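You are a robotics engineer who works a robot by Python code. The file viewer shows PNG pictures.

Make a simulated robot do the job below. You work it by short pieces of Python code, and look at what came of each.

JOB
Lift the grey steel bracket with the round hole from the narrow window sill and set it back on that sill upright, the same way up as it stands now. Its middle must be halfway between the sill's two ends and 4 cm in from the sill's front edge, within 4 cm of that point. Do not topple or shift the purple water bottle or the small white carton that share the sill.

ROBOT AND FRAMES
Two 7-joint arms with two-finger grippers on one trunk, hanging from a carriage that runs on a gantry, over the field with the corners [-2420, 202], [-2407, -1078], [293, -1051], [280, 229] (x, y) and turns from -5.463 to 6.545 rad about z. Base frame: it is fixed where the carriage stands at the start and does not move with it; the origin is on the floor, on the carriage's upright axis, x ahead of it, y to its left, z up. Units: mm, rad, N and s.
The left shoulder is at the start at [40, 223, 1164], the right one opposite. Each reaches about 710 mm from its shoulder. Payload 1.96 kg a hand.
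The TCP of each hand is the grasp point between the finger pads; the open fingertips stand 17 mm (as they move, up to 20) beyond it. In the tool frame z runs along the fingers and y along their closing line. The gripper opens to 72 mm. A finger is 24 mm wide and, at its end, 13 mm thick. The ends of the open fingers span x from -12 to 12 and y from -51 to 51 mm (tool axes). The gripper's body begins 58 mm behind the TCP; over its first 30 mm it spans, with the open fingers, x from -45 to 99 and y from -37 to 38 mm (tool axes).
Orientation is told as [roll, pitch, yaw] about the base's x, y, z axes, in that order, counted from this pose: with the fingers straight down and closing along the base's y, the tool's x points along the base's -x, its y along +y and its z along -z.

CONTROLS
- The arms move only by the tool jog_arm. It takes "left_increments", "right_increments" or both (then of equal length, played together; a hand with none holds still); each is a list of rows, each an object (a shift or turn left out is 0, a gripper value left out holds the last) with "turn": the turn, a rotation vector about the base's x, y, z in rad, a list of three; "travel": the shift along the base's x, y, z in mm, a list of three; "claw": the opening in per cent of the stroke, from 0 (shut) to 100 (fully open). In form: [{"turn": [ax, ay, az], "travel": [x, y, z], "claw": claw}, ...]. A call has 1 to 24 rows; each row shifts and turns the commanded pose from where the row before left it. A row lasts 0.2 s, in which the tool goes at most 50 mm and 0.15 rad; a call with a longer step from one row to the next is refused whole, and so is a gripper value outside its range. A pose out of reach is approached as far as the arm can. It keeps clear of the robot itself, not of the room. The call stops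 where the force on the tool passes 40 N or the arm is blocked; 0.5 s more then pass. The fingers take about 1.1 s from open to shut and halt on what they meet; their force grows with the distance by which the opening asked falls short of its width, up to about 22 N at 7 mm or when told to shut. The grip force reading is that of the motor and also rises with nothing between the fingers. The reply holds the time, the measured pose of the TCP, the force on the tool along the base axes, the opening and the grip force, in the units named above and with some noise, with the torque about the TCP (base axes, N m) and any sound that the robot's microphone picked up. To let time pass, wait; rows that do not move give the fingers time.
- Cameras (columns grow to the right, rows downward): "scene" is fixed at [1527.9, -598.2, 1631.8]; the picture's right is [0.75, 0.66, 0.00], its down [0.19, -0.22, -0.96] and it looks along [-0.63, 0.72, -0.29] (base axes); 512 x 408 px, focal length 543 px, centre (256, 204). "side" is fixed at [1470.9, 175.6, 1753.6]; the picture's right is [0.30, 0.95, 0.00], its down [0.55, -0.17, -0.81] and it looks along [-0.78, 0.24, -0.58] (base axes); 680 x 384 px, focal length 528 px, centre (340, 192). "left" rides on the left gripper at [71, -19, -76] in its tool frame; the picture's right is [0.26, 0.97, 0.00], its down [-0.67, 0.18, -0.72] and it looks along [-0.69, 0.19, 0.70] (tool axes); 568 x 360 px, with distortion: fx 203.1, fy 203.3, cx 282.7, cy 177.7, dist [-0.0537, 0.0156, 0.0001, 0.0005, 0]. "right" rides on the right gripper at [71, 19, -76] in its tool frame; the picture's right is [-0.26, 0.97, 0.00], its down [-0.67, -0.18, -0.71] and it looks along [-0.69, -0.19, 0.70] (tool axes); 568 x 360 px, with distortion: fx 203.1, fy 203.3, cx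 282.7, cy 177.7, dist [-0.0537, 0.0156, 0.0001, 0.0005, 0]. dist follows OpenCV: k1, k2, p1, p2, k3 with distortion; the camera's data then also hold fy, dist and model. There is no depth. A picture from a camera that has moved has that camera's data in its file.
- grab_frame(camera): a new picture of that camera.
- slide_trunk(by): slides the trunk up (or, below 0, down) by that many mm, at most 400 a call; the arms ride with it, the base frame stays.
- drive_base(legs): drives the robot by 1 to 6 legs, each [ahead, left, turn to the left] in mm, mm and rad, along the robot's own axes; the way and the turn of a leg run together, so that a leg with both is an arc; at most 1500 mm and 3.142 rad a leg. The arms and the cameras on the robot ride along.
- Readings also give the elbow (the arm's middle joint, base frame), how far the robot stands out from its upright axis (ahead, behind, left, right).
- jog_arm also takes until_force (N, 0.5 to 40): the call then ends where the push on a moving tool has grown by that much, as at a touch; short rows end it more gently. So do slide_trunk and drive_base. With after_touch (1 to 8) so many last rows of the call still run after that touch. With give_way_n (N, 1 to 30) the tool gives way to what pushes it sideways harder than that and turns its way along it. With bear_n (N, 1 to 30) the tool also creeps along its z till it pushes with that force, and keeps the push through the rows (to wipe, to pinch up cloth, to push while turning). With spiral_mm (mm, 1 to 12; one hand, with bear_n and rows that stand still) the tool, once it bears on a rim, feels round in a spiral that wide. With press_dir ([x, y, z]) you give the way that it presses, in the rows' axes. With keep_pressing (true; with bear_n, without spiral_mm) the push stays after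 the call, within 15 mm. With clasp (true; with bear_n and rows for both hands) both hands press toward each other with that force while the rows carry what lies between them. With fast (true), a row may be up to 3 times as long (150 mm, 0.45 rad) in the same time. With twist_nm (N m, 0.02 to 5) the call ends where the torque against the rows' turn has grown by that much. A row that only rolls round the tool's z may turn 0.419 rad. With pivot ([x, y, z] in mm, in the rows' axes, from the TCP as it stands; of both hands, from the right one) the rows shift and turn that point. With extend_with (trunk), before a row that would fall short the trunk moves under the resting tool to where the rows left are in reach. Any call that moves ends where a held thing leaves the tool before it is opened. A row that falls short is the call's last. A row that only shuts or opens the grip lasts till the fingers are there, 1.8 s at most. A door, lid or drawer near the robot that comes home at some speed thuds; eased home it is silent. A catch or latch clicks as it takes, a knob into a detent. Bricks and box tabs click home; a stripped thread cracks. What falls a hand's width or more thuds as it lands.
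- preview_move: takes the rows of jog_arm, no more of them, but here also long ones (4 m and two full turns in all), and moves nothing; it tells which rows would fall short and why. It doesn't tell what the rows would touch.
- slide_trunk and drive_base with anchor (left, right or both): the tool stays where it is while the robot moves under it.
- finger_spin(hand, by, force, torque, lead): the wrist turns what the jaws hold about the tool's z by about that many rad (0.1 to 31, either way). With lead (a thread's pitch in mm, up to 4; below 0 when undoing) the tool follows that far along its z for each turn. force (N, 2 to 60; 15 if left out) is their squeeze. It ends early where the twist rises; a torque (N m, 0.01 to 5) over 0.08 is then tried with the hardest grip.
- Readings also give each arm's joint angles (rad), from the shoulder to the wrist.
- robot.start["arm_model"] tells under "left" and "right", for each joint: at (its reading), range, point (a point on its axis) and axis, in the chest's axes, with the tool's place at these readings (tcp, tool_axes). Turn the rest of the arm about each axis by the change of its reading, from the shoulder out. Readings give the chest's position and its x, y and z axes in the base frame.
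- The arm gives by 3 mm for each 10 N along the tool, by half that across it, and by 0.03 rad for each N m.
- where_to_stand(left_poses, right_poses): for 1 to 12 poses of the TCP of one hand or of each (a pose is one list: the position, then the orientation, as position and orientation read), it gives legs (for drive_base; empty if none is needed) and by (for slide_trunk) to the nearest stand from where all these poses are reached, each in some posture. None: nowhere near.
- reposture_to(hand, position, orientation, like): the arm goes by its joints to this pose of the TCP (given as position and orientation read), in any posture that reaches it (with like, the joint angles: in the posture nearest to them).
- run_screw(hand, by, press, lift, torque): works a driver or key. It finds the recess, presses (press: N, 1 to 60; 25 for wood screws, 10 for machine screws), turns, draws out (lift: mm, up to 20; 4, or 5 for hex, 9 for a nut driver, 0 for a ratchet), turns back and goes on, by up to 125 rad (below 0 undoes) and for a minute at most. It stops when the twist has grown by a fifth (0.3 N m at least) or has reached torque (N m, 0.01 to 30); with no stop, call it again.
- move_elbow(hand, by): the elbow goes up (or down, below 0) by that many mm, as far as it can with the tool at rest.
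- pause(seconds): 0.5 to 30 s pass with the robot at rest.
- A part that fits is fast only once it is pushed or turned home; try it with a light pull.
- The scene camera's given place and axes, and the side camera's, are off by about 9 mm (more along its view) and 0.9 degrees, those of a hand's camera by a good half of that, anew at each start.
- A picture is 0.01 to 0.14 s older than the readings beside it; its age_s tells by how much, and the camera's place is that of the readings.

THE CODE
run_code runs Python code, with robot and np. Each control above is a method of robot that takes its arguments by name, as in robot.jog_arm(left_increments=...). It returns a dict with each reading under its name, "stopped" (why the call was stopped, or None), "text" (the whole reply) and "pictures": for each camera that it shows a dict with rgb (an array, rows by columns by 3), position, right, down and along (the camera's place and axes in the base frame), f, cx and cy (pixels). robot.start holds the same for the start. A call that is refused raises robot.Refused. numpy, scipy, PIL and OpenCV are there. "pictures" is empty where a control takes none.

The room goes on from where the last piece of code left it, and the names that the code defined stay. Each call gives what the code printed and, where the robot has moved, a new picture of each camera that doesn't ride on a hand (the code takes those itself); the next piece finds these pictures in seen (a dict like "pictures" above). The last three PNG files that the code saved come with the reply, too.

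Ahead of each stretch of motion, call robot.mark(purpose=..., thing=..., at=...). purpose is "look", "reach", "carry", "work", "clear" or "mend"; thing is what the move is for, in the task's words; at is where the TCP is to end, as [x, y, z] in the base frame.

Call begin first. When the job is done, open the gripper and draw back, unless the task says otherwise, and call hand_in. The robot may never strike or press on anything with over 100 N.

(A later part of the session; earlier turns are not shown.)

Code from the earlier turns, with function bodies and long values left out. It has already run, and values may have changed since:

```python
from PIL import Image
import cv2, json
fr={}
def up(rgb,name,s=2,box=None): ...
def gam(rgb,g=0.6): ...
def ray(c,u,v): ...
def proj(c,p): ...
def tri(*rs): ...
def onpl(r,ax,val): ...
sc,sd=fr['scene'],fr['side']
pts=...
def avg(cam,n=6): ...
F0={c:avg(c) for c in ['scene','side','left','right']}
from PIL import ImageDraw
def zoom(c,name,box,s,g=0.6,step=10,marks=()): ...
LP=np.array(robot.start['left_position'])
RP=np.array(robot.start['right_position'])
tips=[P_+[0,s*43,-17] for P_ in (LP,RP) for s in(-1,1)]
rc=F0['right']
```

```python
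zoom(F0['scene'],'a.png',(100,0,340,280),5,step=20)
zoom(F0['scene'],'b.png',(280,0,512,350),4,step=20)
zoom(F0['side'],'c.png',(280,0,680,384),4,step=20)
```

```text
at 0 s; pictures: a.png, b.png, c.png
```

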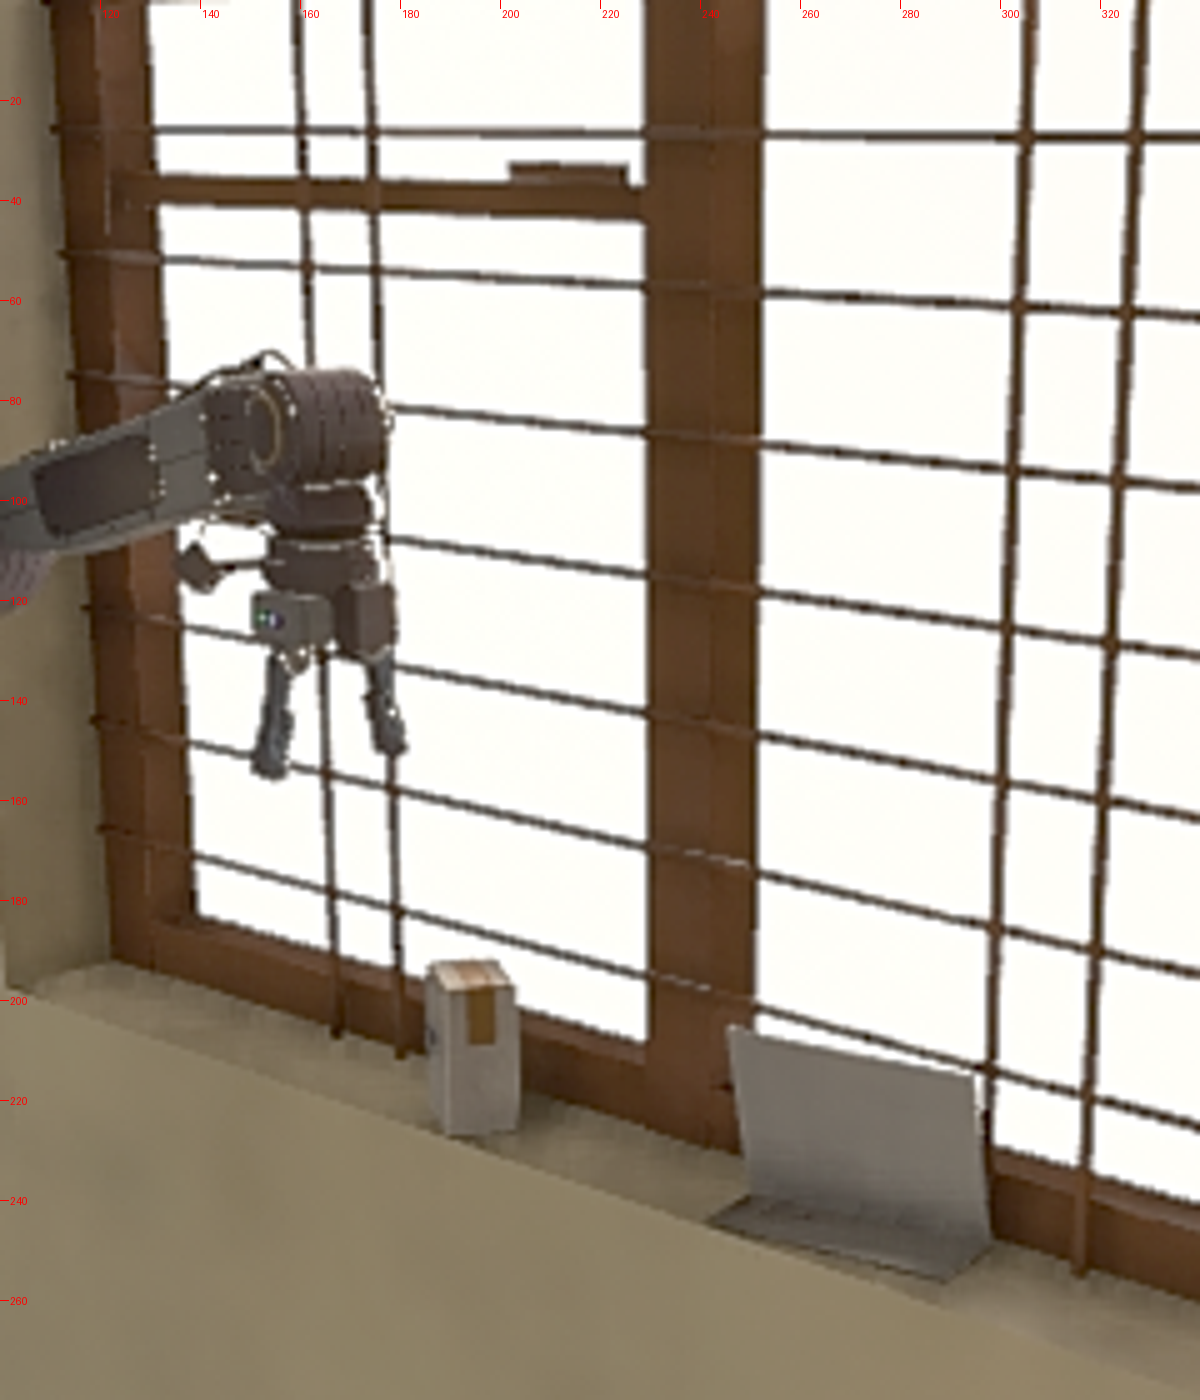

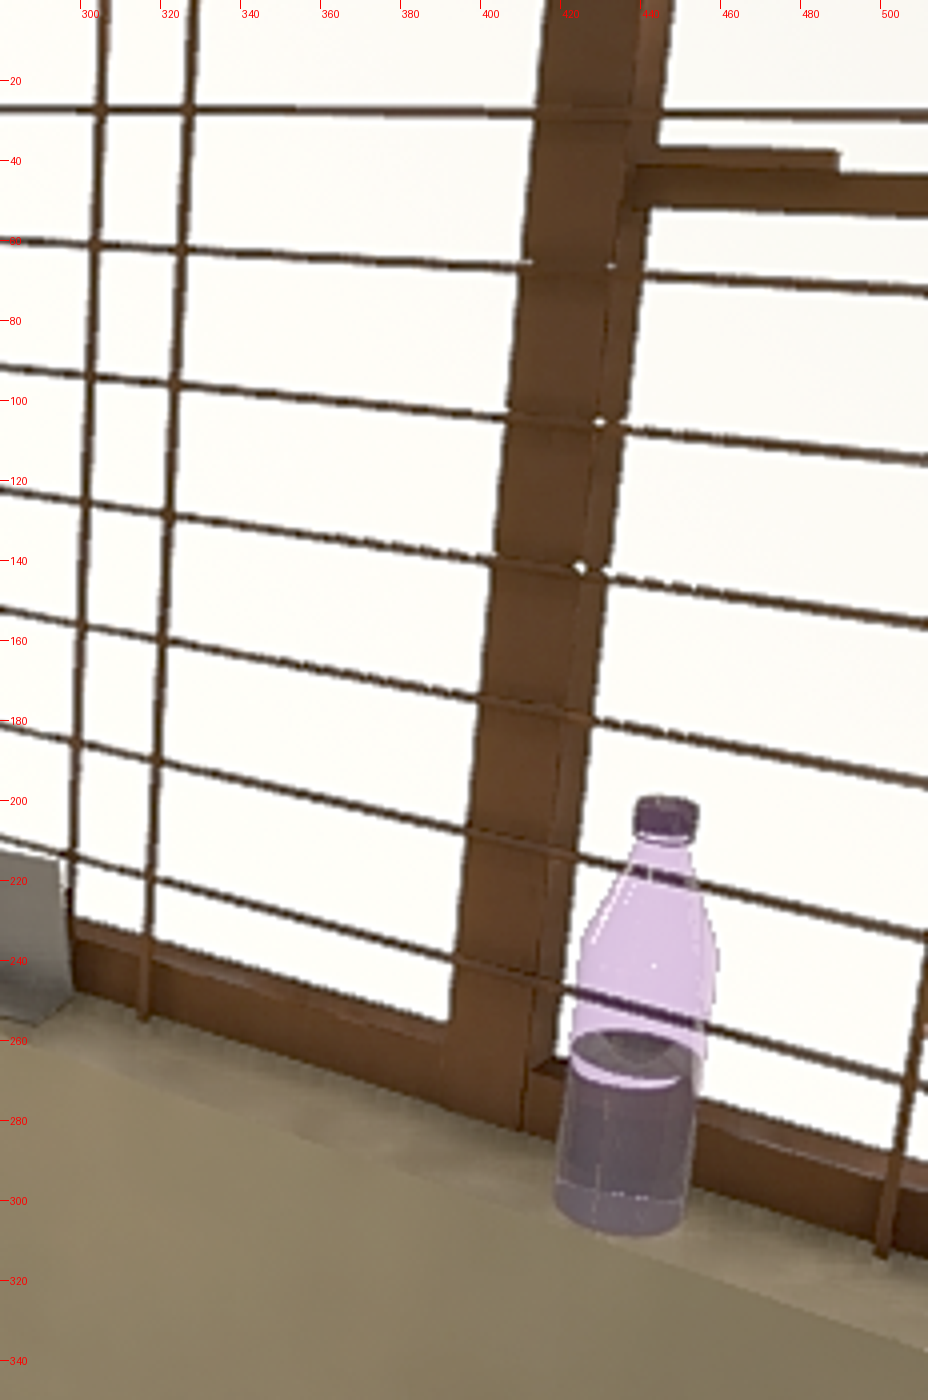

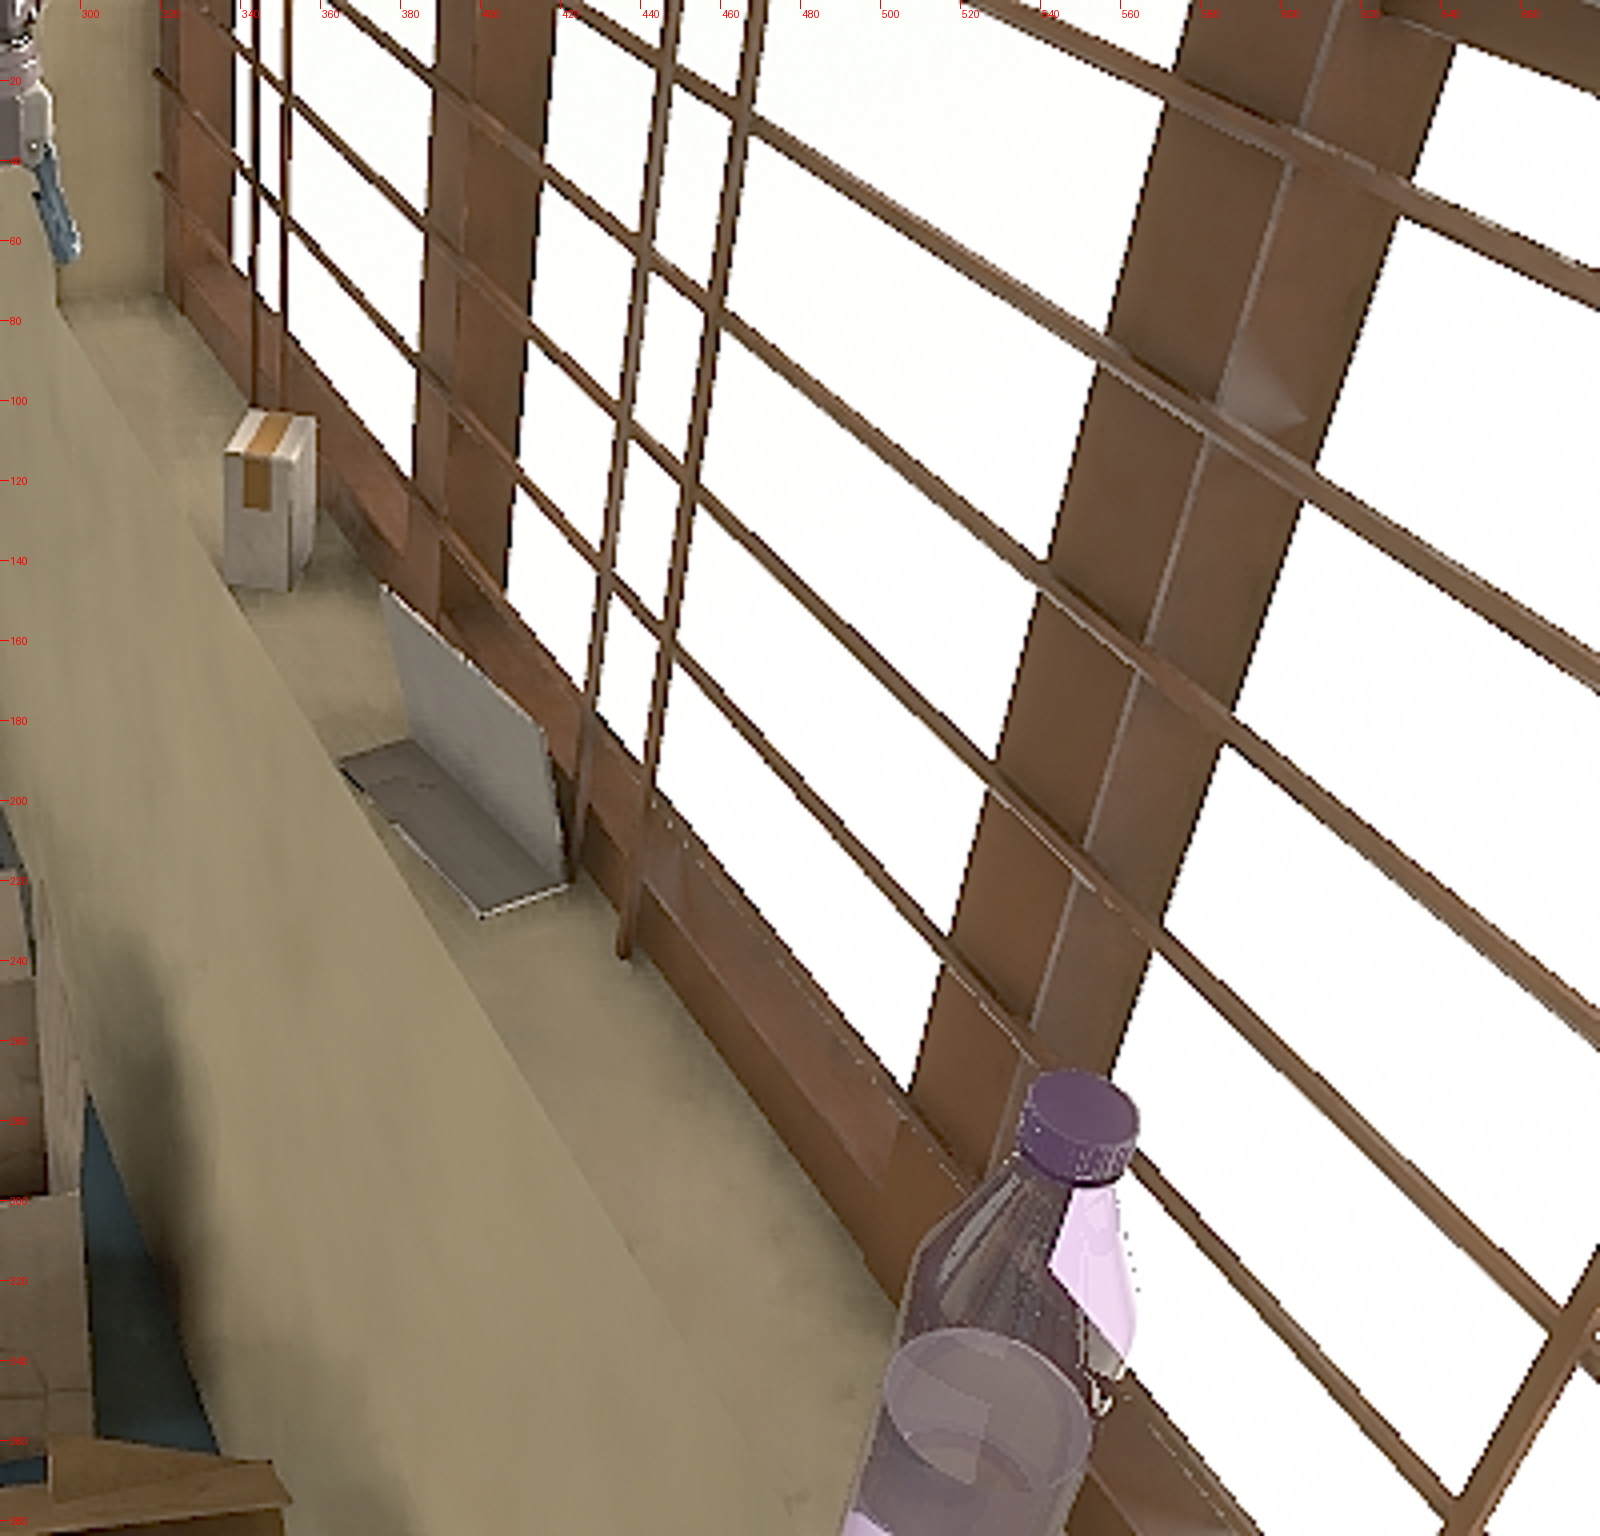

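```python
from scipy.optimize import least_squares
from scipy.spatial.transform import Rotation as Rot
A_=lambda x,y:('scene',100+x/5,y/5); B_=lambda x,y:('scene',280+x/4,y/4); C_=lambda x,y:('side',280+x/4,y/4)
L_=lambda x,y:('left',160+x/4,y/4); R_=lambda x,y:('right',568-x/8,360-y/8); R3=lambda x,y:('right',568-x/3,360-y/3)
obs=[]  # (kind,key,cam,u,v,sigma)
def add(kind,key,o,s=0.5): obs.append((kind,key)+tuple(o)+(s,))
for j,d in {0:{0:(332,891),1:(327,774),5:(308,267),6:(301,131)},1:{0:(397,910),1:(392,789),5:(377,271),6:(372,132)},2:{0:(990,1071),1:(996,928),2:(1002,780),3:(1008,628),4:(1013,470),5:(1019,306),6:(1026,137)},3:{0:(1088,1098),1:(1096,951),2:(1103,799),3:(1111,643),4:(1119,480),5:(1127,312),6:(1136,137)}}.items():
    for k,p in d.items(): add('H',k,A_(*p)); add('V',j,A_(*p))
for j,p in {0:(336,1035),1:(401,1056),3:(1079,1273)}.items(): add('foot',j,A_(*p),0.7)
add('foot',4,B_(882,1254),.7); add('H',0,B_(909,1082)); add('V',4,B_(909,1082))
for k,p in {0:(98,827),1:(90,720),2:(82,607),4:(67,375),5:(59,254),6:(50,129)}.items(): add('endL',k,A_(p[0]+3,p[1]),1)
for k,p in {6:(920,116),5:(920,291),4:(920,459),3:(920,623),2:(920,781),1:(900,930)}.items(): add('H',k,B_(*p))
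add('front',0,B_(927,1351),.7);add('front',0,A_(700,1222),.7);add('cor','LF',A_(7,985),.7);add('cor','LB',A_(112,960),.7)
add('back',0,B_(520,1130),.7);add('back',0,A_(715,1148),.7)
for j,d in {0:{0:(254,181),1:(256,63)},1:{0:(285,217),1:(287,94)},2:{0:(606,575),1:(624,421),2:(644,254),3:(666,70)},3:{0:(667,643),1:(690,483),2:(715,310),3:(742,116)},4:{0:(1468,1520),1:(1570,1340)}}.items():
    for k,p in d.items(): add('H',k,C_(*p),.6 if j<4 else 1.5); add('V',j,C_(*p),.6 if j<4 else 1.5)
add('foot',3,C_(623,953),.7);add('endL',0,C_(158,176),1);add('endL',1,C_(157,72),1)
for k,p in [(2,(1590,1023)),(3,(1590,666)),(4,(1590,285)),(4,(1100,55))]: add('H',k,C_(*p),1)
add('cor','LF',C_(58,305),.7);add('cor','LB',C_(165,293),.7)
for p in [(333,762),(490,1015),(630,1250)]: add('front',0,C_(*p),1)
for p in [(645,965),(895,1305)]: add('back',0,C_(*p),1)
for k,ps in {0:[(1590,10),(1225,402),(1095,541),(880,777)],1:[(1625,385),(1428,537),(1228,693),(900,955)],2:[(1435,927),(1010,1128)]}.items():
    for p in ps: add('H',k,L_(*p),.8)
for p in [(1000,45),(735,516),(600,770),(440,1065)]: add('front',0,L_(*p),1.2)
for p in [(1160,200),(1072,318),(870,597)]: add('back',0,L_(*p),1.2)
add('cor','RF',R_(1035,555),1);add('cor','RB',R_(855,575),.7)
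for (j,k),p in {(4,0):(462,537),(5,0):(540,500),(4,1):(287,298),(5,1):(378,275)}.items(): add('H',k,R_(*p));add('V',j,R_(*p))
add('V',4,R_(50,5));add('V',5,R_(185,5));add('endR',0,R_(760,390),1);add('endR',1,R_(660,210),1);add('foot',5,R_(695,730),1)
add('H',0,R_(90,720));add('H',1,R_(10,358))
add('front',0,R_(590,1035),1);add('front',0,R_(800,810),1);add('front',0,R3(0,607),1)
for k in ['TL','TR','BR','FR','FL','BL']:
    add('pt',k,('scene',)+pts[k][0],.6);add('pt',k,('side',)+pts[k][1],.6)
for k,p in {'FL':(735,524),'BL':(837,533),'FR':(666,733)}.items(): add('pt',k,L_(*p),.8)
for i,p in enumerate([(1008,318),(1177,284),(152,708),(388,654)]): add('tip',i,('scene',10+p[0]/7,110+p[1]/7),.7)
for i,p in enumerate([(1039,415),(1272,391),(121,702),(371,669)]): add('tip',i,('side',85+p[0]/6,p[1]/6),1.0)
cams=dict(F0)
names=['yaw','z0','yf','yw','yh','yv','zh','dz','xl','xr']+['xb%d'%i for i in range(6)]
g0=[0.01,1040,540,640,625,625,1140,90,-250,1550,10,70,640,700,1250,1310]
PT0={k:tri(ray(sc,*a),ray(sd,*b))[0] for k,(a,b) in pts.items() if len(k)==2}
def corr(c,p):
    M=np.array([c['right'],c['down'],c['along']]).T
    M2=M@Rot.from_rotvec(p[:3]).as_matrix()
    d=dict(c); d['right'],d['down'],d['along']=M2.T; d['position']=c['position']+M@p[3:]
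    return d
mounts=['scene','side','left','right']
def unpack(x):
    g=dict(zip(names,x[:len(names)])); i=len(names)
    mp={m:x[i+6*n:i+6*n+6] for n,m in enumerate(mounts)}; i+=24
    P={k:x[i+3*n:i+3*n+3] for n,k in enumerate(PT0)}
    return g,mp,P
def res(x):
    g,mp,P=unpack(x); Rz=Rot.from_euler('z',g['yaw']).as_matrix()
    C={k:corr(c,mp[k.split('_')[0]]) for k,c in cams.items()}
    out=[]
    for kind,key,cam,u,v,s in obs:
        c=C[cam]
        if kind in('H','V','front','back'):
            p,d={'H':lambda:([0,g['yh'],g['zh']+key*g['dz']],[1,0,0]),'V':lambda:([g['xb%d'%key],g['yv'],0],[0,0,1]),'front':lambda:([0,g['yf'],g['z0']],[1,0,0]),'back':lambda:([0,g['yw'],g['z0']],[1,0,0])}[kind]()
            p=Rz@p;d=Rz@d;o,r=ray(c,u,v);n=np.cross(p-o,d);n/=np.linalg.norm(n)
            out.append(c['f']*(n@r)/(r@c['along'])/np.hypot(n@c['right'],n@c['down'])/s)
        else:
            if kind=='foot':p=Rz@[g['xb%d'%key],g['yv'],g['z0']]
            elif kind in('endL','endR'):p=Rz@[g['xl' if kind=='endL' else 'xr'],g['yh'],g['zh']+key*g['dz']]
            elif kind=='cor':p=Rz@[g['xl' if key[0]=='L' else 'xr'],g['yf' if key[1]=='F' else 'yw'],g['z0']]
            elif kind=='pt':p=P[key]
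            elif kind=='tip':p=tips[key]
            out+=list((proj(c,p)-[u,v])/s)
    for m in mounts:
        k=1 if m in('scene','side') else .55
        out+=list(mp[m][:3]/(0.011*k))+list(mp[m][3:]/(np.array([6,6,10])*k))
    out.append((g['yaw']-0.01)/0.002)
    return np.array(out)
def solve():
    x0=np.r_[g0,np.zeros(24),np.concatenate(list(PT0.values()))]
    S=least_squares(res,x0,x_scale='jac',loss='soft_l1',f_scale=2)
    g,mp,P=unpack(S.x); sg=np.sqrt(np.diag(np.linalg.inv(S.jac.T@S.jac))); gs,ms,Ps=unpack(sg)
    print('rms',np.sqrt(np.mean(S.fun**2)),np.abs(S.fun).max())
    for k in g: print(k,round(g[k],3),'+-',round(gs[k],3))
    for m in mp: print(m,mp[m])
    for k in P: print(k,P[k],Ps[k])
    print('mid',(g['xl']+g['xr'])/2,(g['xb2']+g['xb3'])/2,(g['xb1']+g['xb4'])/2)
    return g,mp,P
G,MP,BP=solve()
```

```text
rms 4.647054364948354 19.536995434221406
yaw 0.01 +- 0.002
z0 1011.957 +- 2.945
yf 521.691 +- 3.607
yw 631.947 +- 4.646
yh 680.93 +- 5.343
yv 604.36 +- 3.438
zh 1097.981 +- 3.112
dz 92.006 +- 0.591
xl -306.831 +- 10.161
xr 1650.075 +- 21.935
xb0 60.601 +- 5.459
xb1 130.289 +- 5.134
xb2 648.912 +- 3.878
xb3 717.367 +- 3.883
xb4 1214.667 +- 6.862
xb5 1281.538 +- 7.759
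scene [ -0.01    0.004  -0.017  -1.768   6.715 -12.68 ]
side [ 0.036 -0.038 -0.009 32.018 52.933 69.039]
left [  0.004  -0.006   0.019 -27.528  23.656 -29.612]
right [ 0.002  0.     0.007  4.135  6.695 -3.306]
TL [ 499.212  546.366 1125.445] [5.894 3.93  4.67 ]
TR [ 664.465  571.283 1128.845] [5.698 4.32  4.623]
BR [ 666.308  591.359 1030.373] [5.127 4.597 3.947]
FR [ 666.629  546.321 1021.997] [4.609 4.055 3.593]
FL [ 499.347  524.28  1015.6  ] [4.906 4.057 3.842]
BL [ 490.402  572.869 1018.405] [5.236 4.896 3.852]
mid 671.6217277735702 683.139850267733 672.4779206982704
at 0 s; pictures: none, as the robot has not moved
```

```python
obs=[(o[0],o[1]+1)+o[2:] if o[0]=='H' and o[2]=='side' else o for o in obs]
G,MP,BP=solve()
```

```text
rms 0.47381999969793 1.9983232850925454
yaw 0.01 +- 0.002
z0 1001.818 +- 1.84
yf 535.725 +- 2.373
yw 636.821 +- 2.736
yh 631.528 +- 2.625
yv 626.716 +- 2.453
zh 1109.501 +- 1.698
dz 87.799 +- 0.35
xl -248.652 +- 4.978
xr 1572.606 +- 8.53
xb0 36.936 +- 3.734
xb1 107.275 +- 3.476
xb2 629.854 +- 2.352
xb3 699.49 +- 2.312
xb4 1221.876 +- 3.149
xb5 1290.27 +- 4.214
scene [-0.015  0.002 -0.012 -0.912  4.824  4.199]
side [-0.003 -0.004 -0.005 -1.19  -0.351 -5.043]
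left [ 0.003 -0.003 -0.002 -2.285 -0.887 -4.221]
right [ 0.005  0.003 -0.001  1.816  0.29  -9.926]
TL [ 474.633  568.239 1121.313] [4.412 3.269 2.793]
TR [ 636.     599.415 1118.764] [3.892 3.338 2.79 ]
BR [ 636.158  625.256 1006.386] [4.007 3.625 3.326]
FR [ 643.423  570.092 1003.284] [2.8   2.634 2.434]
FL [ 479.985  541.319 1002.348] [2.782 2.426 2.345]
BL [ 468.031  595.541 1002.685] [2.877 2.683 2.445]
mid 661.9768437179482 664.6722113763483 664.5757900553045
at 0 s; pictures: none, as the robot has not moved
```

```python
Rz=Rot.from_euler('z',G['yaw']).as_matrix()
TGT=Rz@[664,G['yf']+40,G['z0']]; print(TGT)
def bracket(BP):
    e=(BP['TR']-BP['TL'])+(BP['FR']-BP['FL'])+(BP['BR']-BP['BL']); yaw=np.arctan2(e[1],e[0])
    n=np.array([-np.sin(yaw),np.cos(yaw),0]); top=(BP['TL']+BP['TR'])/2; bot=(BP['BL']+BP['BR'])/2
    lean=np.arctan2((bot-top)@n,top[2]-bot[2]); ctr=(BP['BL']+BP['BR']+BP['FL']+BP['FR'])/4
    return yaw,lean,top,ctr
yaw,lean,top,ctr=bracket(BP); print(yaw,lean,top,ctr)
Rg=Rot.from_euler('xyz',[lean,0,yaw]); zt=Rg.apply([0,0,-1]); grasp=top+22*zt; pre=top-50*zt
place=np.r_[TGT[:2]+[0,(grasp-ctr)[1]],grasp[2]]
poses=[list(pre)+[lean,0,yaw],list(grasp)+[lean,0,yaw],list(place+[0,-10,60])+[lean,0,.01],list(place)+[lean,0,.01],list(place+[0,-60,130])+[lean,0,.01]]
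poses=[[float(a) for a in p] for p in poses]
print(robot.where_to_stand(left_poses=poses)['text'])
for off in ([200,60,0],[230,60,0],[250,80,0],[230,0,0]):
    p=LP.copy();R=Rot.identity();rows=[]
    for q in poses:
        R2=Rot.from_euler('xyz',q[3:]);p2=np.array(q[:3])-off
        rows.append({'travel':list(map(float,p2-p)),'turn':list(map(float,(R2*R.inv()).as_rotvec()))});p,R=p2,R2
    r=robot.preview_move(left_increments=rows);print(off,r['text'])
```

```text
[ 658.359  582.167 1001.818]
0.1799320178194447 0.22732523184031736 [ 555.316  583.827 1120.039] [ 556.899  583.052 1003.676]
legs: [[280.7, 149.1, 0.0]]
by: 0.0
[200, 60, 0] every row is in reach
[230, 60, 0] every row is in reach
[250, 80, 0] every row is in reach
[230, 0, 0] every row is in reach
at 0 s; pictures: scene, side
```

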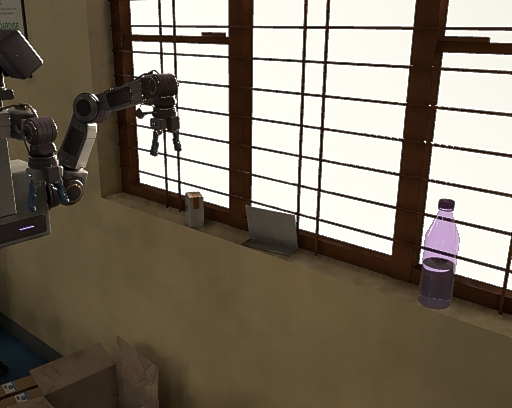

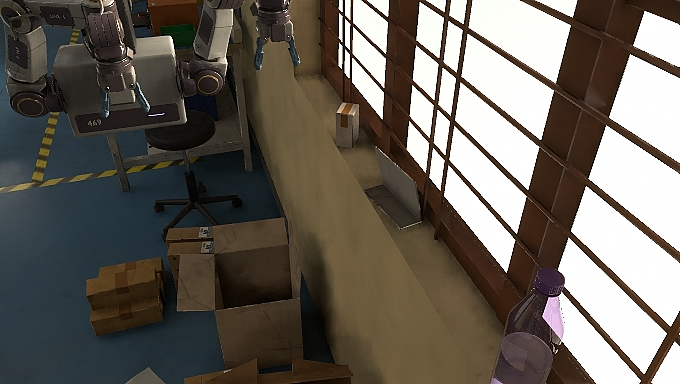

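```python
def show(r):
    print({k:r[k] for k in ['stopped','t','left_position','left_orientation','left_force','left_wrist_torque','left_grip_width','left_grasp_force','left_joint angles','left_elbow','robot x, y, heading','chest position'] if k in r})
def path(p0,R0,ctrl,R1,n,claw=None):
    # smooth Bezier path with ease in/out
    pts_=[np.array(p0,float)]+[np.array(c,float) for c in ctrl]; rv=(R1*R0.inv()).as_rotvec()
    def bez(s):
        q=pts_
        while len(q)>1: q=[a*(1-s)+b*s for a,b in zip(q[:-1],q[1:])]
        return q[0]
    t=np.linspace(0,1,n+1); S=0.35*t+0.65*(3*t**2-2*t**3); rows=[]
    for a,b in zip(S[:-1],S[1:]):
        row={'travel':[float(v) for v in bez(b)-bez(a)],'turn':[float(v) for v in rv*(b-a)]}
        if claw is not None: row['claw']=claw
        rows.append(row)
    return rows
robot.mark(purpose='reach',thing='grey steel bracket',at=[float(v) for v in grasp])
r=robot.drive_base(legs=[[200,60,0]]); show(r)
if not r['stopped']:
    p0=np.array(r['left_position']);R0=Rot.from_euler('xyz',r['left_orientation'])
    rows=path(p0,R0,[pre-75*zt,pre],Rg,10,claw=40)
    print(robot.preview_move(left_increments=rows)['text'])
    r=robot.jog_arm(left_increments=rows); show(r)
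    F1={c:avg(c,4) for c in ['scene','side','left']}
    cl=corr(F1['left'],MP['left'])
    zoom(F1['left'],'a.png',(0,0,568,360),3,step=20,marks=[proj(cl,p) for p in BP.values()]+[proj(cl,top)])
    zoom(F1['side'],'b.png',(320,20,480,250),5,step=20)
    zoom(F1['scene'],'c.png',(190,90,340,270),6,step=20)
```

```text
{'stopped': None, 't': 1.9, 'left_position': [552.5, 429.7, 1308.9], 'left_orientation': [0.001, -0.001, 0.002], 'left_force': [-0.6, -0.1, 0.2], 'left_wrist_torque': [0.0, 0.01, 0.0], 'left_grip_width': 71.9, 'left_grasp_force': 0.1, 'left_joint angles': [2.957, 0.236, -0.398, 1.131, -0.684, -1.796, 0.232], 'left_elbow': [312.0, 352.3, 1404.4], 'robot x, y, heading': [202.8, 57.1, 0.003], 'chest position': [203.0, 61.7, 1162.4]}
every row is in reach
{'stopped': None, 't': 4.4, 'left_position': [559.4, 573.7, 1170.7], 'left_orientation': [0.223, 0.0, 0.179], 'left_force': [0.2, -0.4, 0.1], 'left_wrist_torque': [0.02, 0.02, 0.0], 'left_grip_width': 29.1, 'left_grasp_force': 0.1, 'left_joint angles': [2.522, 0.134, -1.112, 1.269, -0.881, -1.124, 0.035], 'left_elbow': [398.6, 343.9, 1363.6], 'robot x, y, heading': [203.8, 59.1, -0.001], 'chest position': [203.4, 61.9, 1162.4]}
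at 4 s; pictures: scene, side, a.png, b.png, c.png
```

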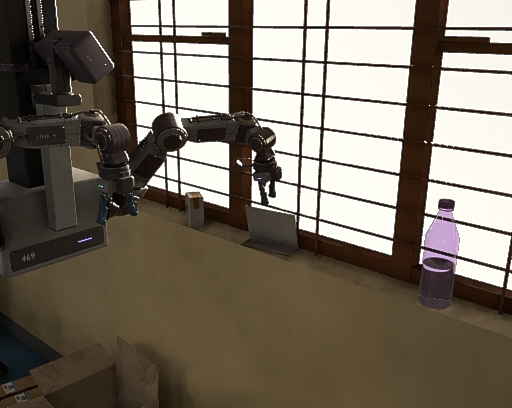

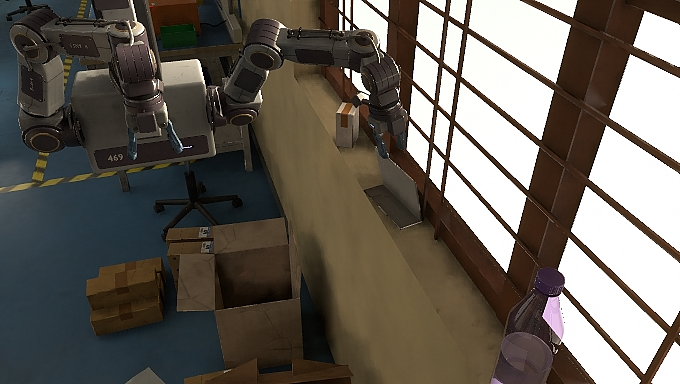

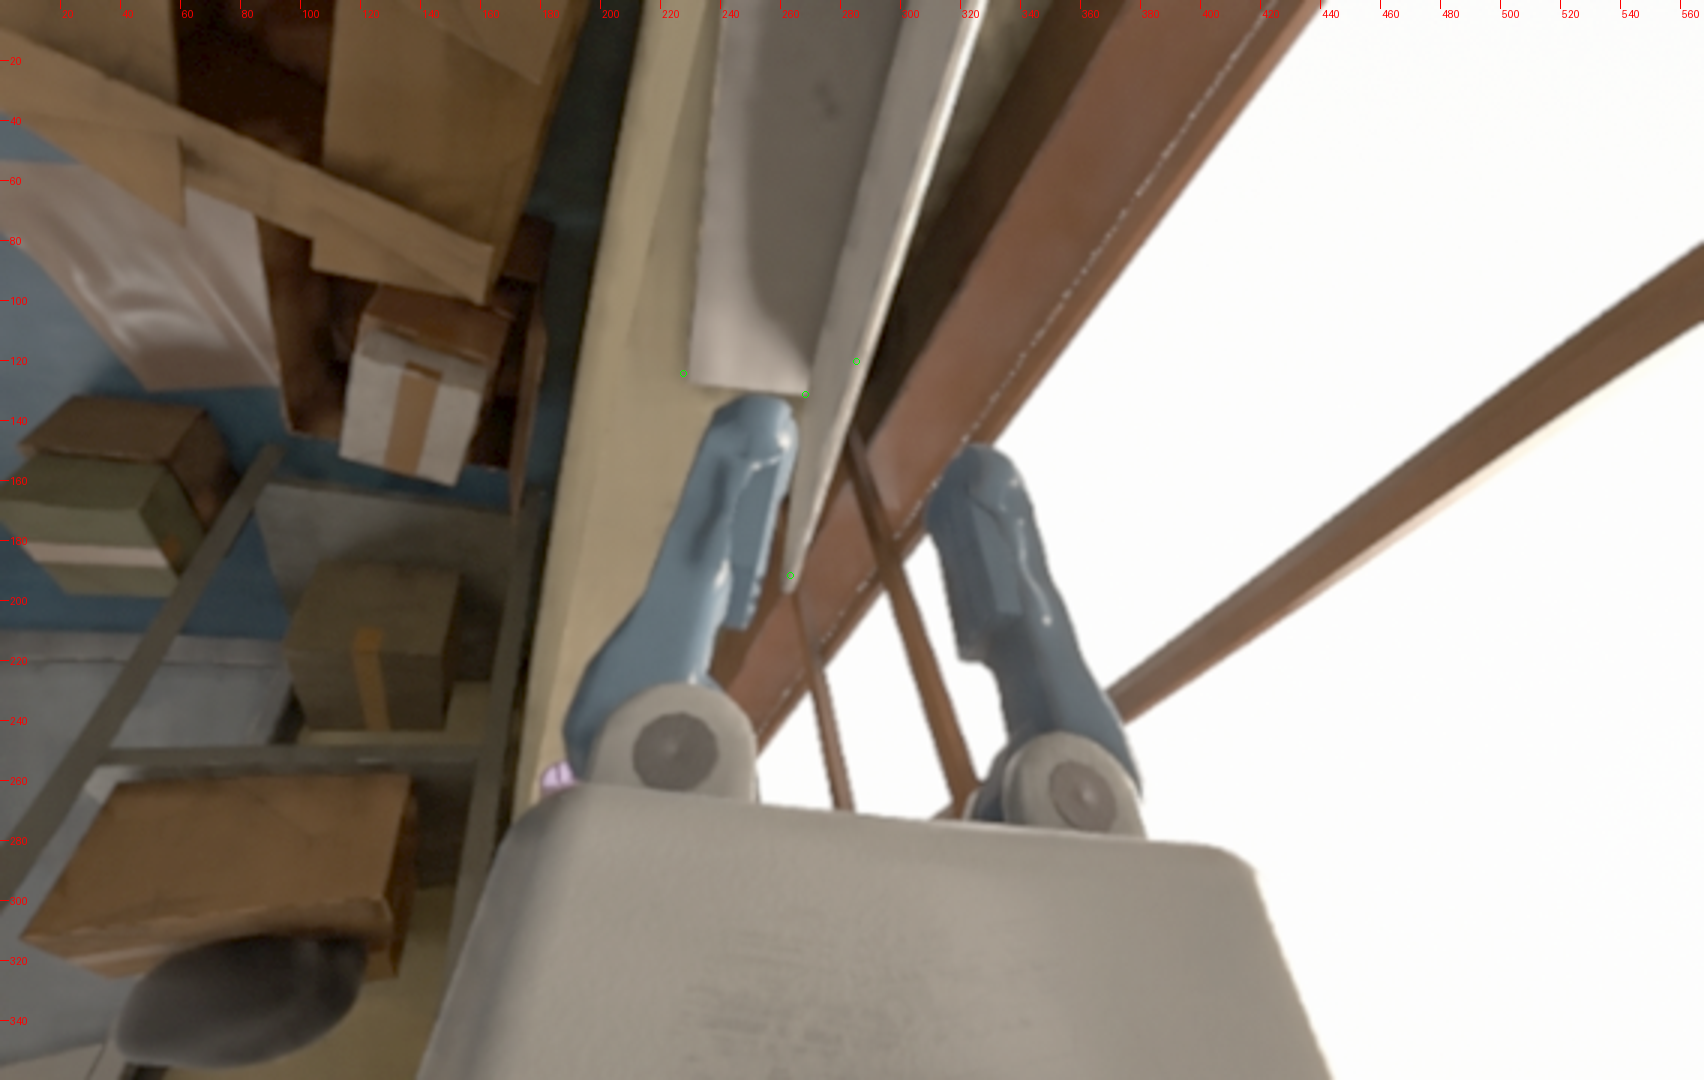

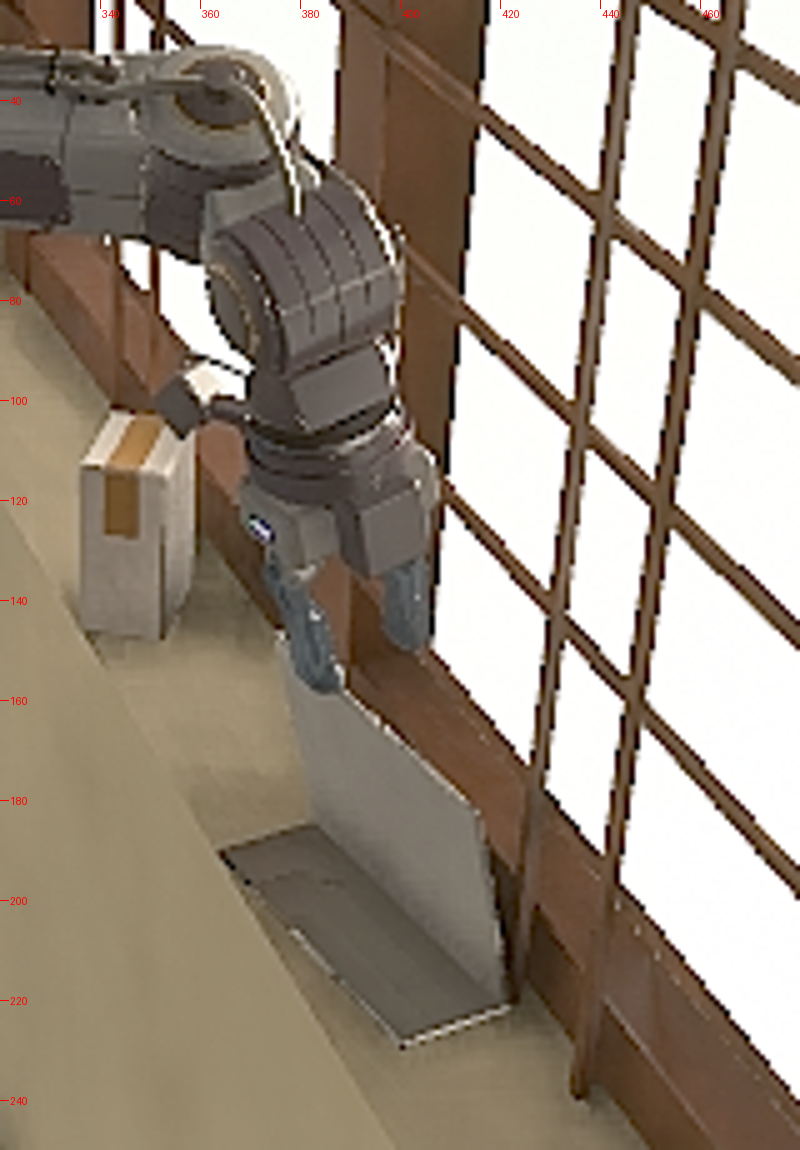

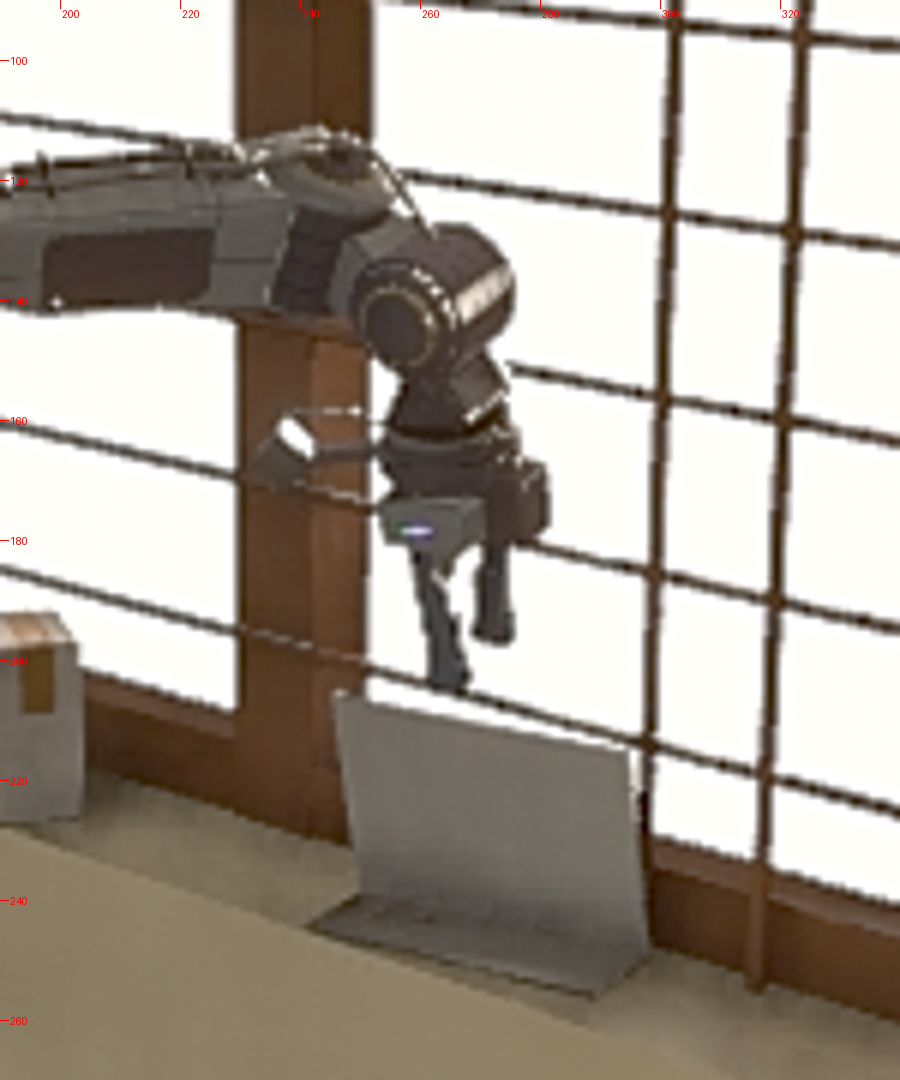

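```python
cams['left_1']=F1['left']; M_=lambda x,y:('left_1',x/3,y/3)
for k,p in {'TR':(789,594),'FR':(689,382),'BR':(812,394)}.items(): add('pt',k,M_(*p),1)
for j,p in [(2,(853,440)),(2,(965,790)),(3,(797,600)),(3,(845,805))]: add('V',j,M_(*p),1)
for p in [(1120,705),(1700,283)]: add('H',1,M_(*p),1.5)
for p in [(703,0),(622,350),(545,740)]: add('front',0,M_(*p),1.5)
G,MP,BP=solve()
yaw,lean,top,ctr=bracket(BP); print(yaw,lean,top,ctr)
Rz=Rot.from_euler('z',G['yaw']).as_matrix()
p0=np.array(r['left_position']);R0=Rot.from_euler('xyz',r['left_orientation'])
for k in BP: print(k,R0.inv().apply(BP[k]-p0))
for c in (F1['left'],corr(F1['left'],MP['left'])):
    for p in [(982,0),(915,200),(862,360),(791,590)]:
        q=onpl(ray(c,p[0]/3,p[1]/3),2,top[2]); print(q,R0.inv().apply(q-p0))
```

```text
rms 0.5060696954254948 1.8140582335598214
yaw 0.01 +- 0.002
z0 1001.578 +- 1.627
yf 536.293 +- 1.976
yw 637.797 +- 2.427
yh 632.599 +- 2.248
yv 627.427 +- 1.999
zh 1109.27 +- 1.57
dz 87.985 +- 0.298
xl -249.817 +- 4.527
xr 1575.605 +- 8.248
xb0 36.65 +- 3.305
xb1 107.113 +- 3.077
xb2 630.533 +- 2.157
xb3 700.393 +- 2.176
xb4 1223.63 +- 2.951
xb5 1292.138 +- 4.046
scene [-0.015  0.002 -0.012 -0.061  4.724  1.516]
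side [-0.003 -0.003 -0.006 -0.755  0.082 -7.287]
left [ 0.002 -0.004  0.001 -1.719 -3.147 -7.013]
right [ 0.005  0.003 -0.001  1.843  0.369 -9.89 ]
TL [ 474.738  569.182 1121.178] [4.345 3.051 2.743]
TR [ 639.035  599.186 1121.009] [2.263 1.891 1.68 ]
BR [ 633.996  628.347 1003.971] [2.328 2.187 2.103]
FR [ 643.766  571.631 1002.762] [2.302 1.979 1.998]
FL [ 478.87   542.737 1001.034] [2.622 2.14  2.113]
BL [ 466.935  597.186 1001.42 ] [2.624 2.297 2.157]
mid 662.8941985567105 665.462716406407 665.3712617154415
0.17952442437755403 0.24235588941981534 [ 556.887  584.184 1121.094] [ 555.892  584.975 1002.297]
TL [-84.113  -0.588 -50.646]
TR [ 82.901  -0.359 -50.871]
BR [  83.133    2.617 -171.556]
FR [  82.649  -53.775 -160.007]
FL [ -84.756  -53.253 -161.897]
BL [ -86.806    1.156 -173.84 ]
[ 489.582  576.98  1121.094] [-68.119   4.3   -51.841]
[ 520.457  582.303 1121.094] [-36.789   4.047 -51.784]
[ 555.842  588.489 1121.094] [ -0.868   3.84  -51.737]
[ 641.706  605.07  1121.094] [ 86.576   4.842 -51.964]
[ 483.764  572.187 1121.094] [-74.697   0.71  -51.027]
[ 515.072  577.431 1121.094] [-42.956   0.306 -50.936]
[ 550.904  583.518 1121.094] [ -6.612  -0.074 -50.849]
[ 637.64   599.838 1121.094] [ 81.644   0.527 -50.986]
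at 4 s; pictures: none, as the robot has not moved
```

```python
cl=corr(F1['left'],MP['left'])
ys=[]
for p in [(675,750),(1085,795),(765,400),(985,450),(752,625),(998,612)]:
    o,d=ray(cl,p[0]/3,p[1]/3); q=onpl((R0.inv().apply(o-p0),R0.inv().apply(d)),0,-12); ys.append(q[1]); print(q)
off=np.mean(ys[:4]); print('finger midline',off)
if abs(off)<3:
    lean=0.235; Rg=Rot.from_euler('xyz',[lean,0,yaw]); zt=Rg.apply([0,0,-1]); grasp=top+22*zt+Rg.apply([0,-off,0])
    robot.mark(purpose='reach',thing='grey steel bracket',at=[float(v) for v in grasp])
    r=robot.jog_arm(left_increments=path(p0,R0,[grasp],Rg,7)); show(r)
    if not r['stopped'] and np.linalg.norm(r['left_force'])<2.5:
        r=robot.jog_arm(left_increments=[{'claw':0}]); show(r)
    F2={c:avg(c,3) for c in ['scene','side','left']}
    zoom(F2['left'],'a.png',(100,0,468,300),3,step=20)
    zoom(F2['side'],'b.png',(320,60,480,250),5,step=20)
```

```text
[-12.    -23.935  49.191]
[-12.     25.15   49.186]
[-12.    -20.723 -18.094]
[-12.     23.085 -17.881]
[-12.    -17.554  31.702]
[-12.     18.307  22.65 ]
finger midline 0.8941462594745042
{'stopped': None, 't': 6.3, 'left_position': [553.0, 590.0, 1099.8], 'left_orientation': [0.236, -0.001, 0.178], 'left_force': [-0.2, -0.5, 0.2], 'left_wrist_torque': [0.03, 0.0, 0.04], 'left_grip_width': 29.1, 'left_grasp_force': 0.0, 'left_joint angles': [2.363, 0.119, -1.166, 1.415, -0.834, -0.869, -0.061], 'left_elbow': [428.7, 338.4, 1335.9], 'robot x, y, heading': [203.8, 59.2, -0.001], 'chest position': [203.4, 61.9, 1162.4]}
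{'stopped': None, 't': 7.2, 'left_position': [553.0, 589.9, 1099.5], 'left_orientation': [0.236, -0.001, 0.178], 'left_force': [0.1, -0.2, -0.7], 'left_wrist_torque': [-0.02, 0.01, 0.01], 'left_grip_width': 4.2, 'left_grasp_force': 20.2, 'left_joint angles': [2.363, 0.119, -1.166, 1.415, -0.834, -0.869, -0.061], 'left_elbow': [428.9, 336.5, 1338.2], 'robot x, y, heading': [203.8, 59.1, -0.001], 'chest position': [203.4, 61.8, 1162.4]}
at 7 s; pictures: scene, side, a.png, b.png
```

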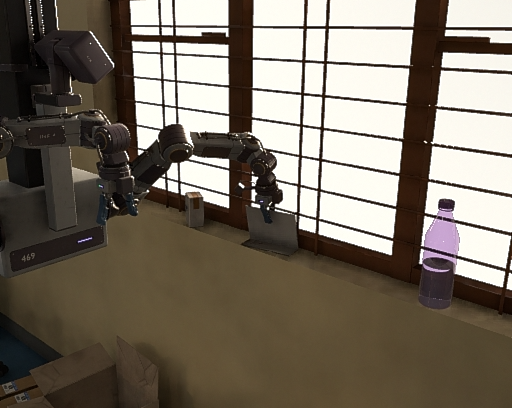

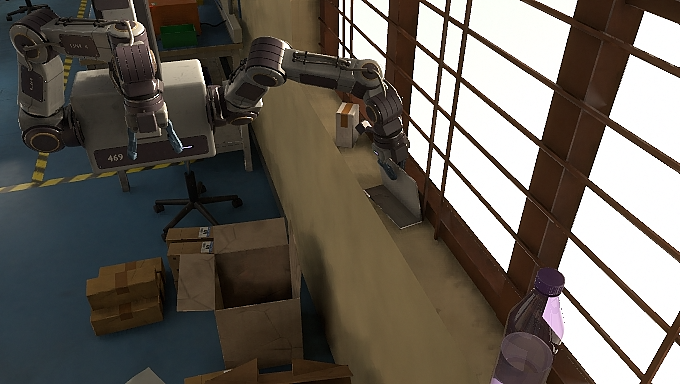

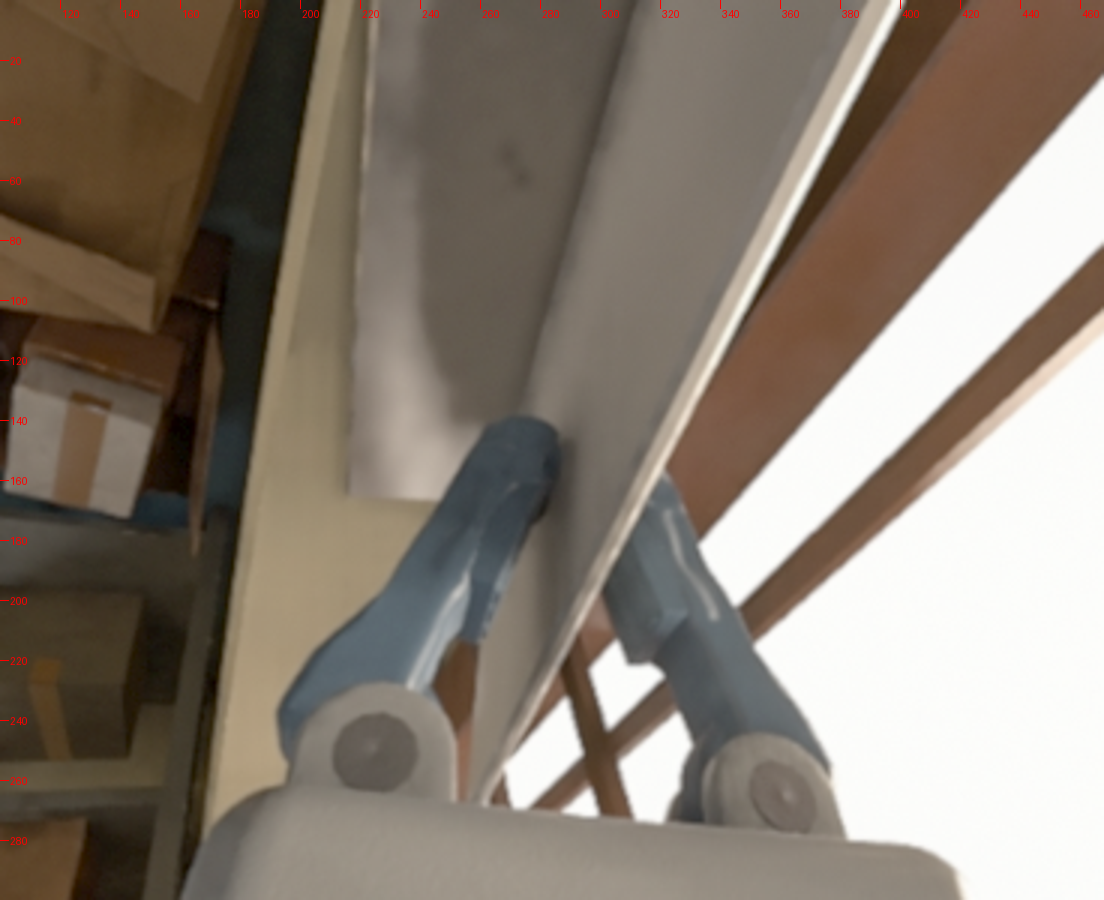

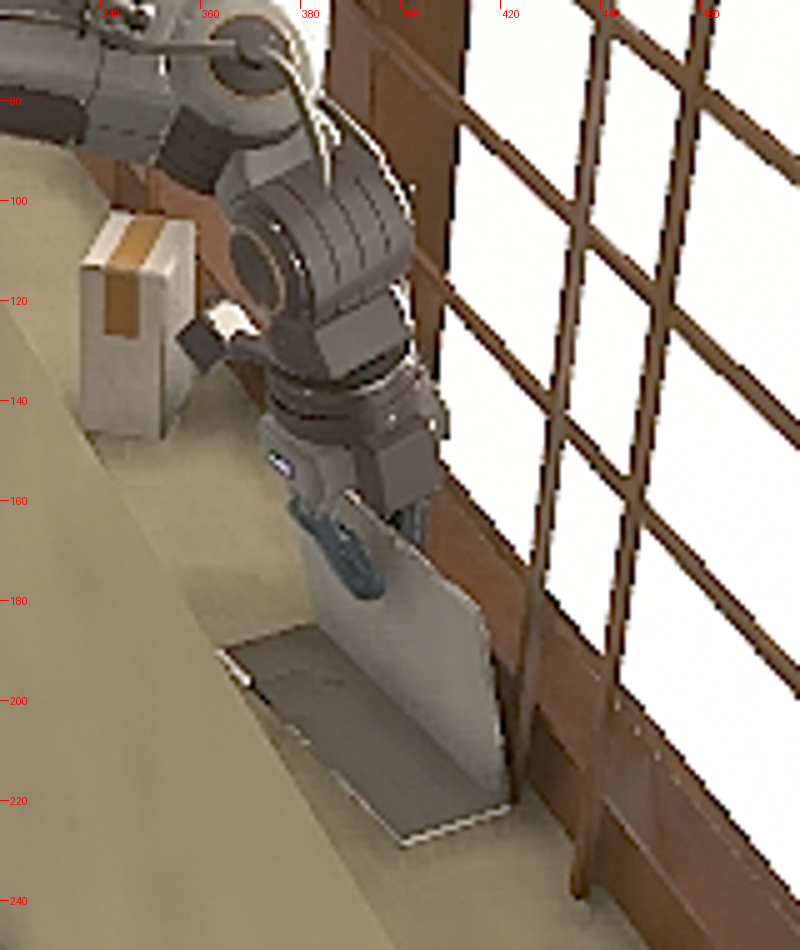

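```python
TGT=Rz@[665,G['yf']+40,G['z0']]
pg=np.array(r['left_position']);Rgr=Rot.from_euler('xyz',r['left_orientation'])
dR=Rot.from_euler('z',G['yaw']-yaw); Rp=dR*Rgr
place=np.r_[(TGT+dR.apply(pg-ctr))[:2],pg[2]]; print(TGT,place)
robot.mark(purpose='carry',thing='grey steel bracket',at=[float(v) for v in place])
apex=np.array([place[0]-45,place[1]-6,pg[2]+62])
r=robot.jog_arm(left_increments=path(pg,Rgr,[pg+[0,-10,55],apex],Rp,9)); show(r)
F3={c:avg(c,3) for c in ['scene','side','left']}
zoom(F3['left'],'a.png',(100,0,468,300),3,step=20)
zoom(F3['side'],'b.png',(320,60,480,250),5,step=20)
zoom(F3['scene'],'c.png',(210,100,360,280),6,step=20)
```

```text
[ 659.332  582.769 1001.578] [ 657.313  588.112 1099.5  ]
{'stopped': None, 't': 9.4, 'left_position': [613.4, 581.7, 1161.3], 'left_orientation': [0.243, 0.0, 0.012], 'left_force': [0.4, -0.8, -3.3], 'left_wrist_torque': [-0.02, -0.02, 0.04], 'left_grip_width': 4.2, 'left_grasp_force': 19.7, 'left_joint angles': [2.424, 0.274, -0.934, 0.974, -0.82, -1.216, -0.03], 'left_elbow': [417.5, 377.3, 1338.3], 'robot x, y, heading': [203.8, 59.1, -0.001], 'chest position': [203.3, 61.7, 1162.4]}
at 9 s; pictures: scene, side, a.png, b.png, c.png
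```

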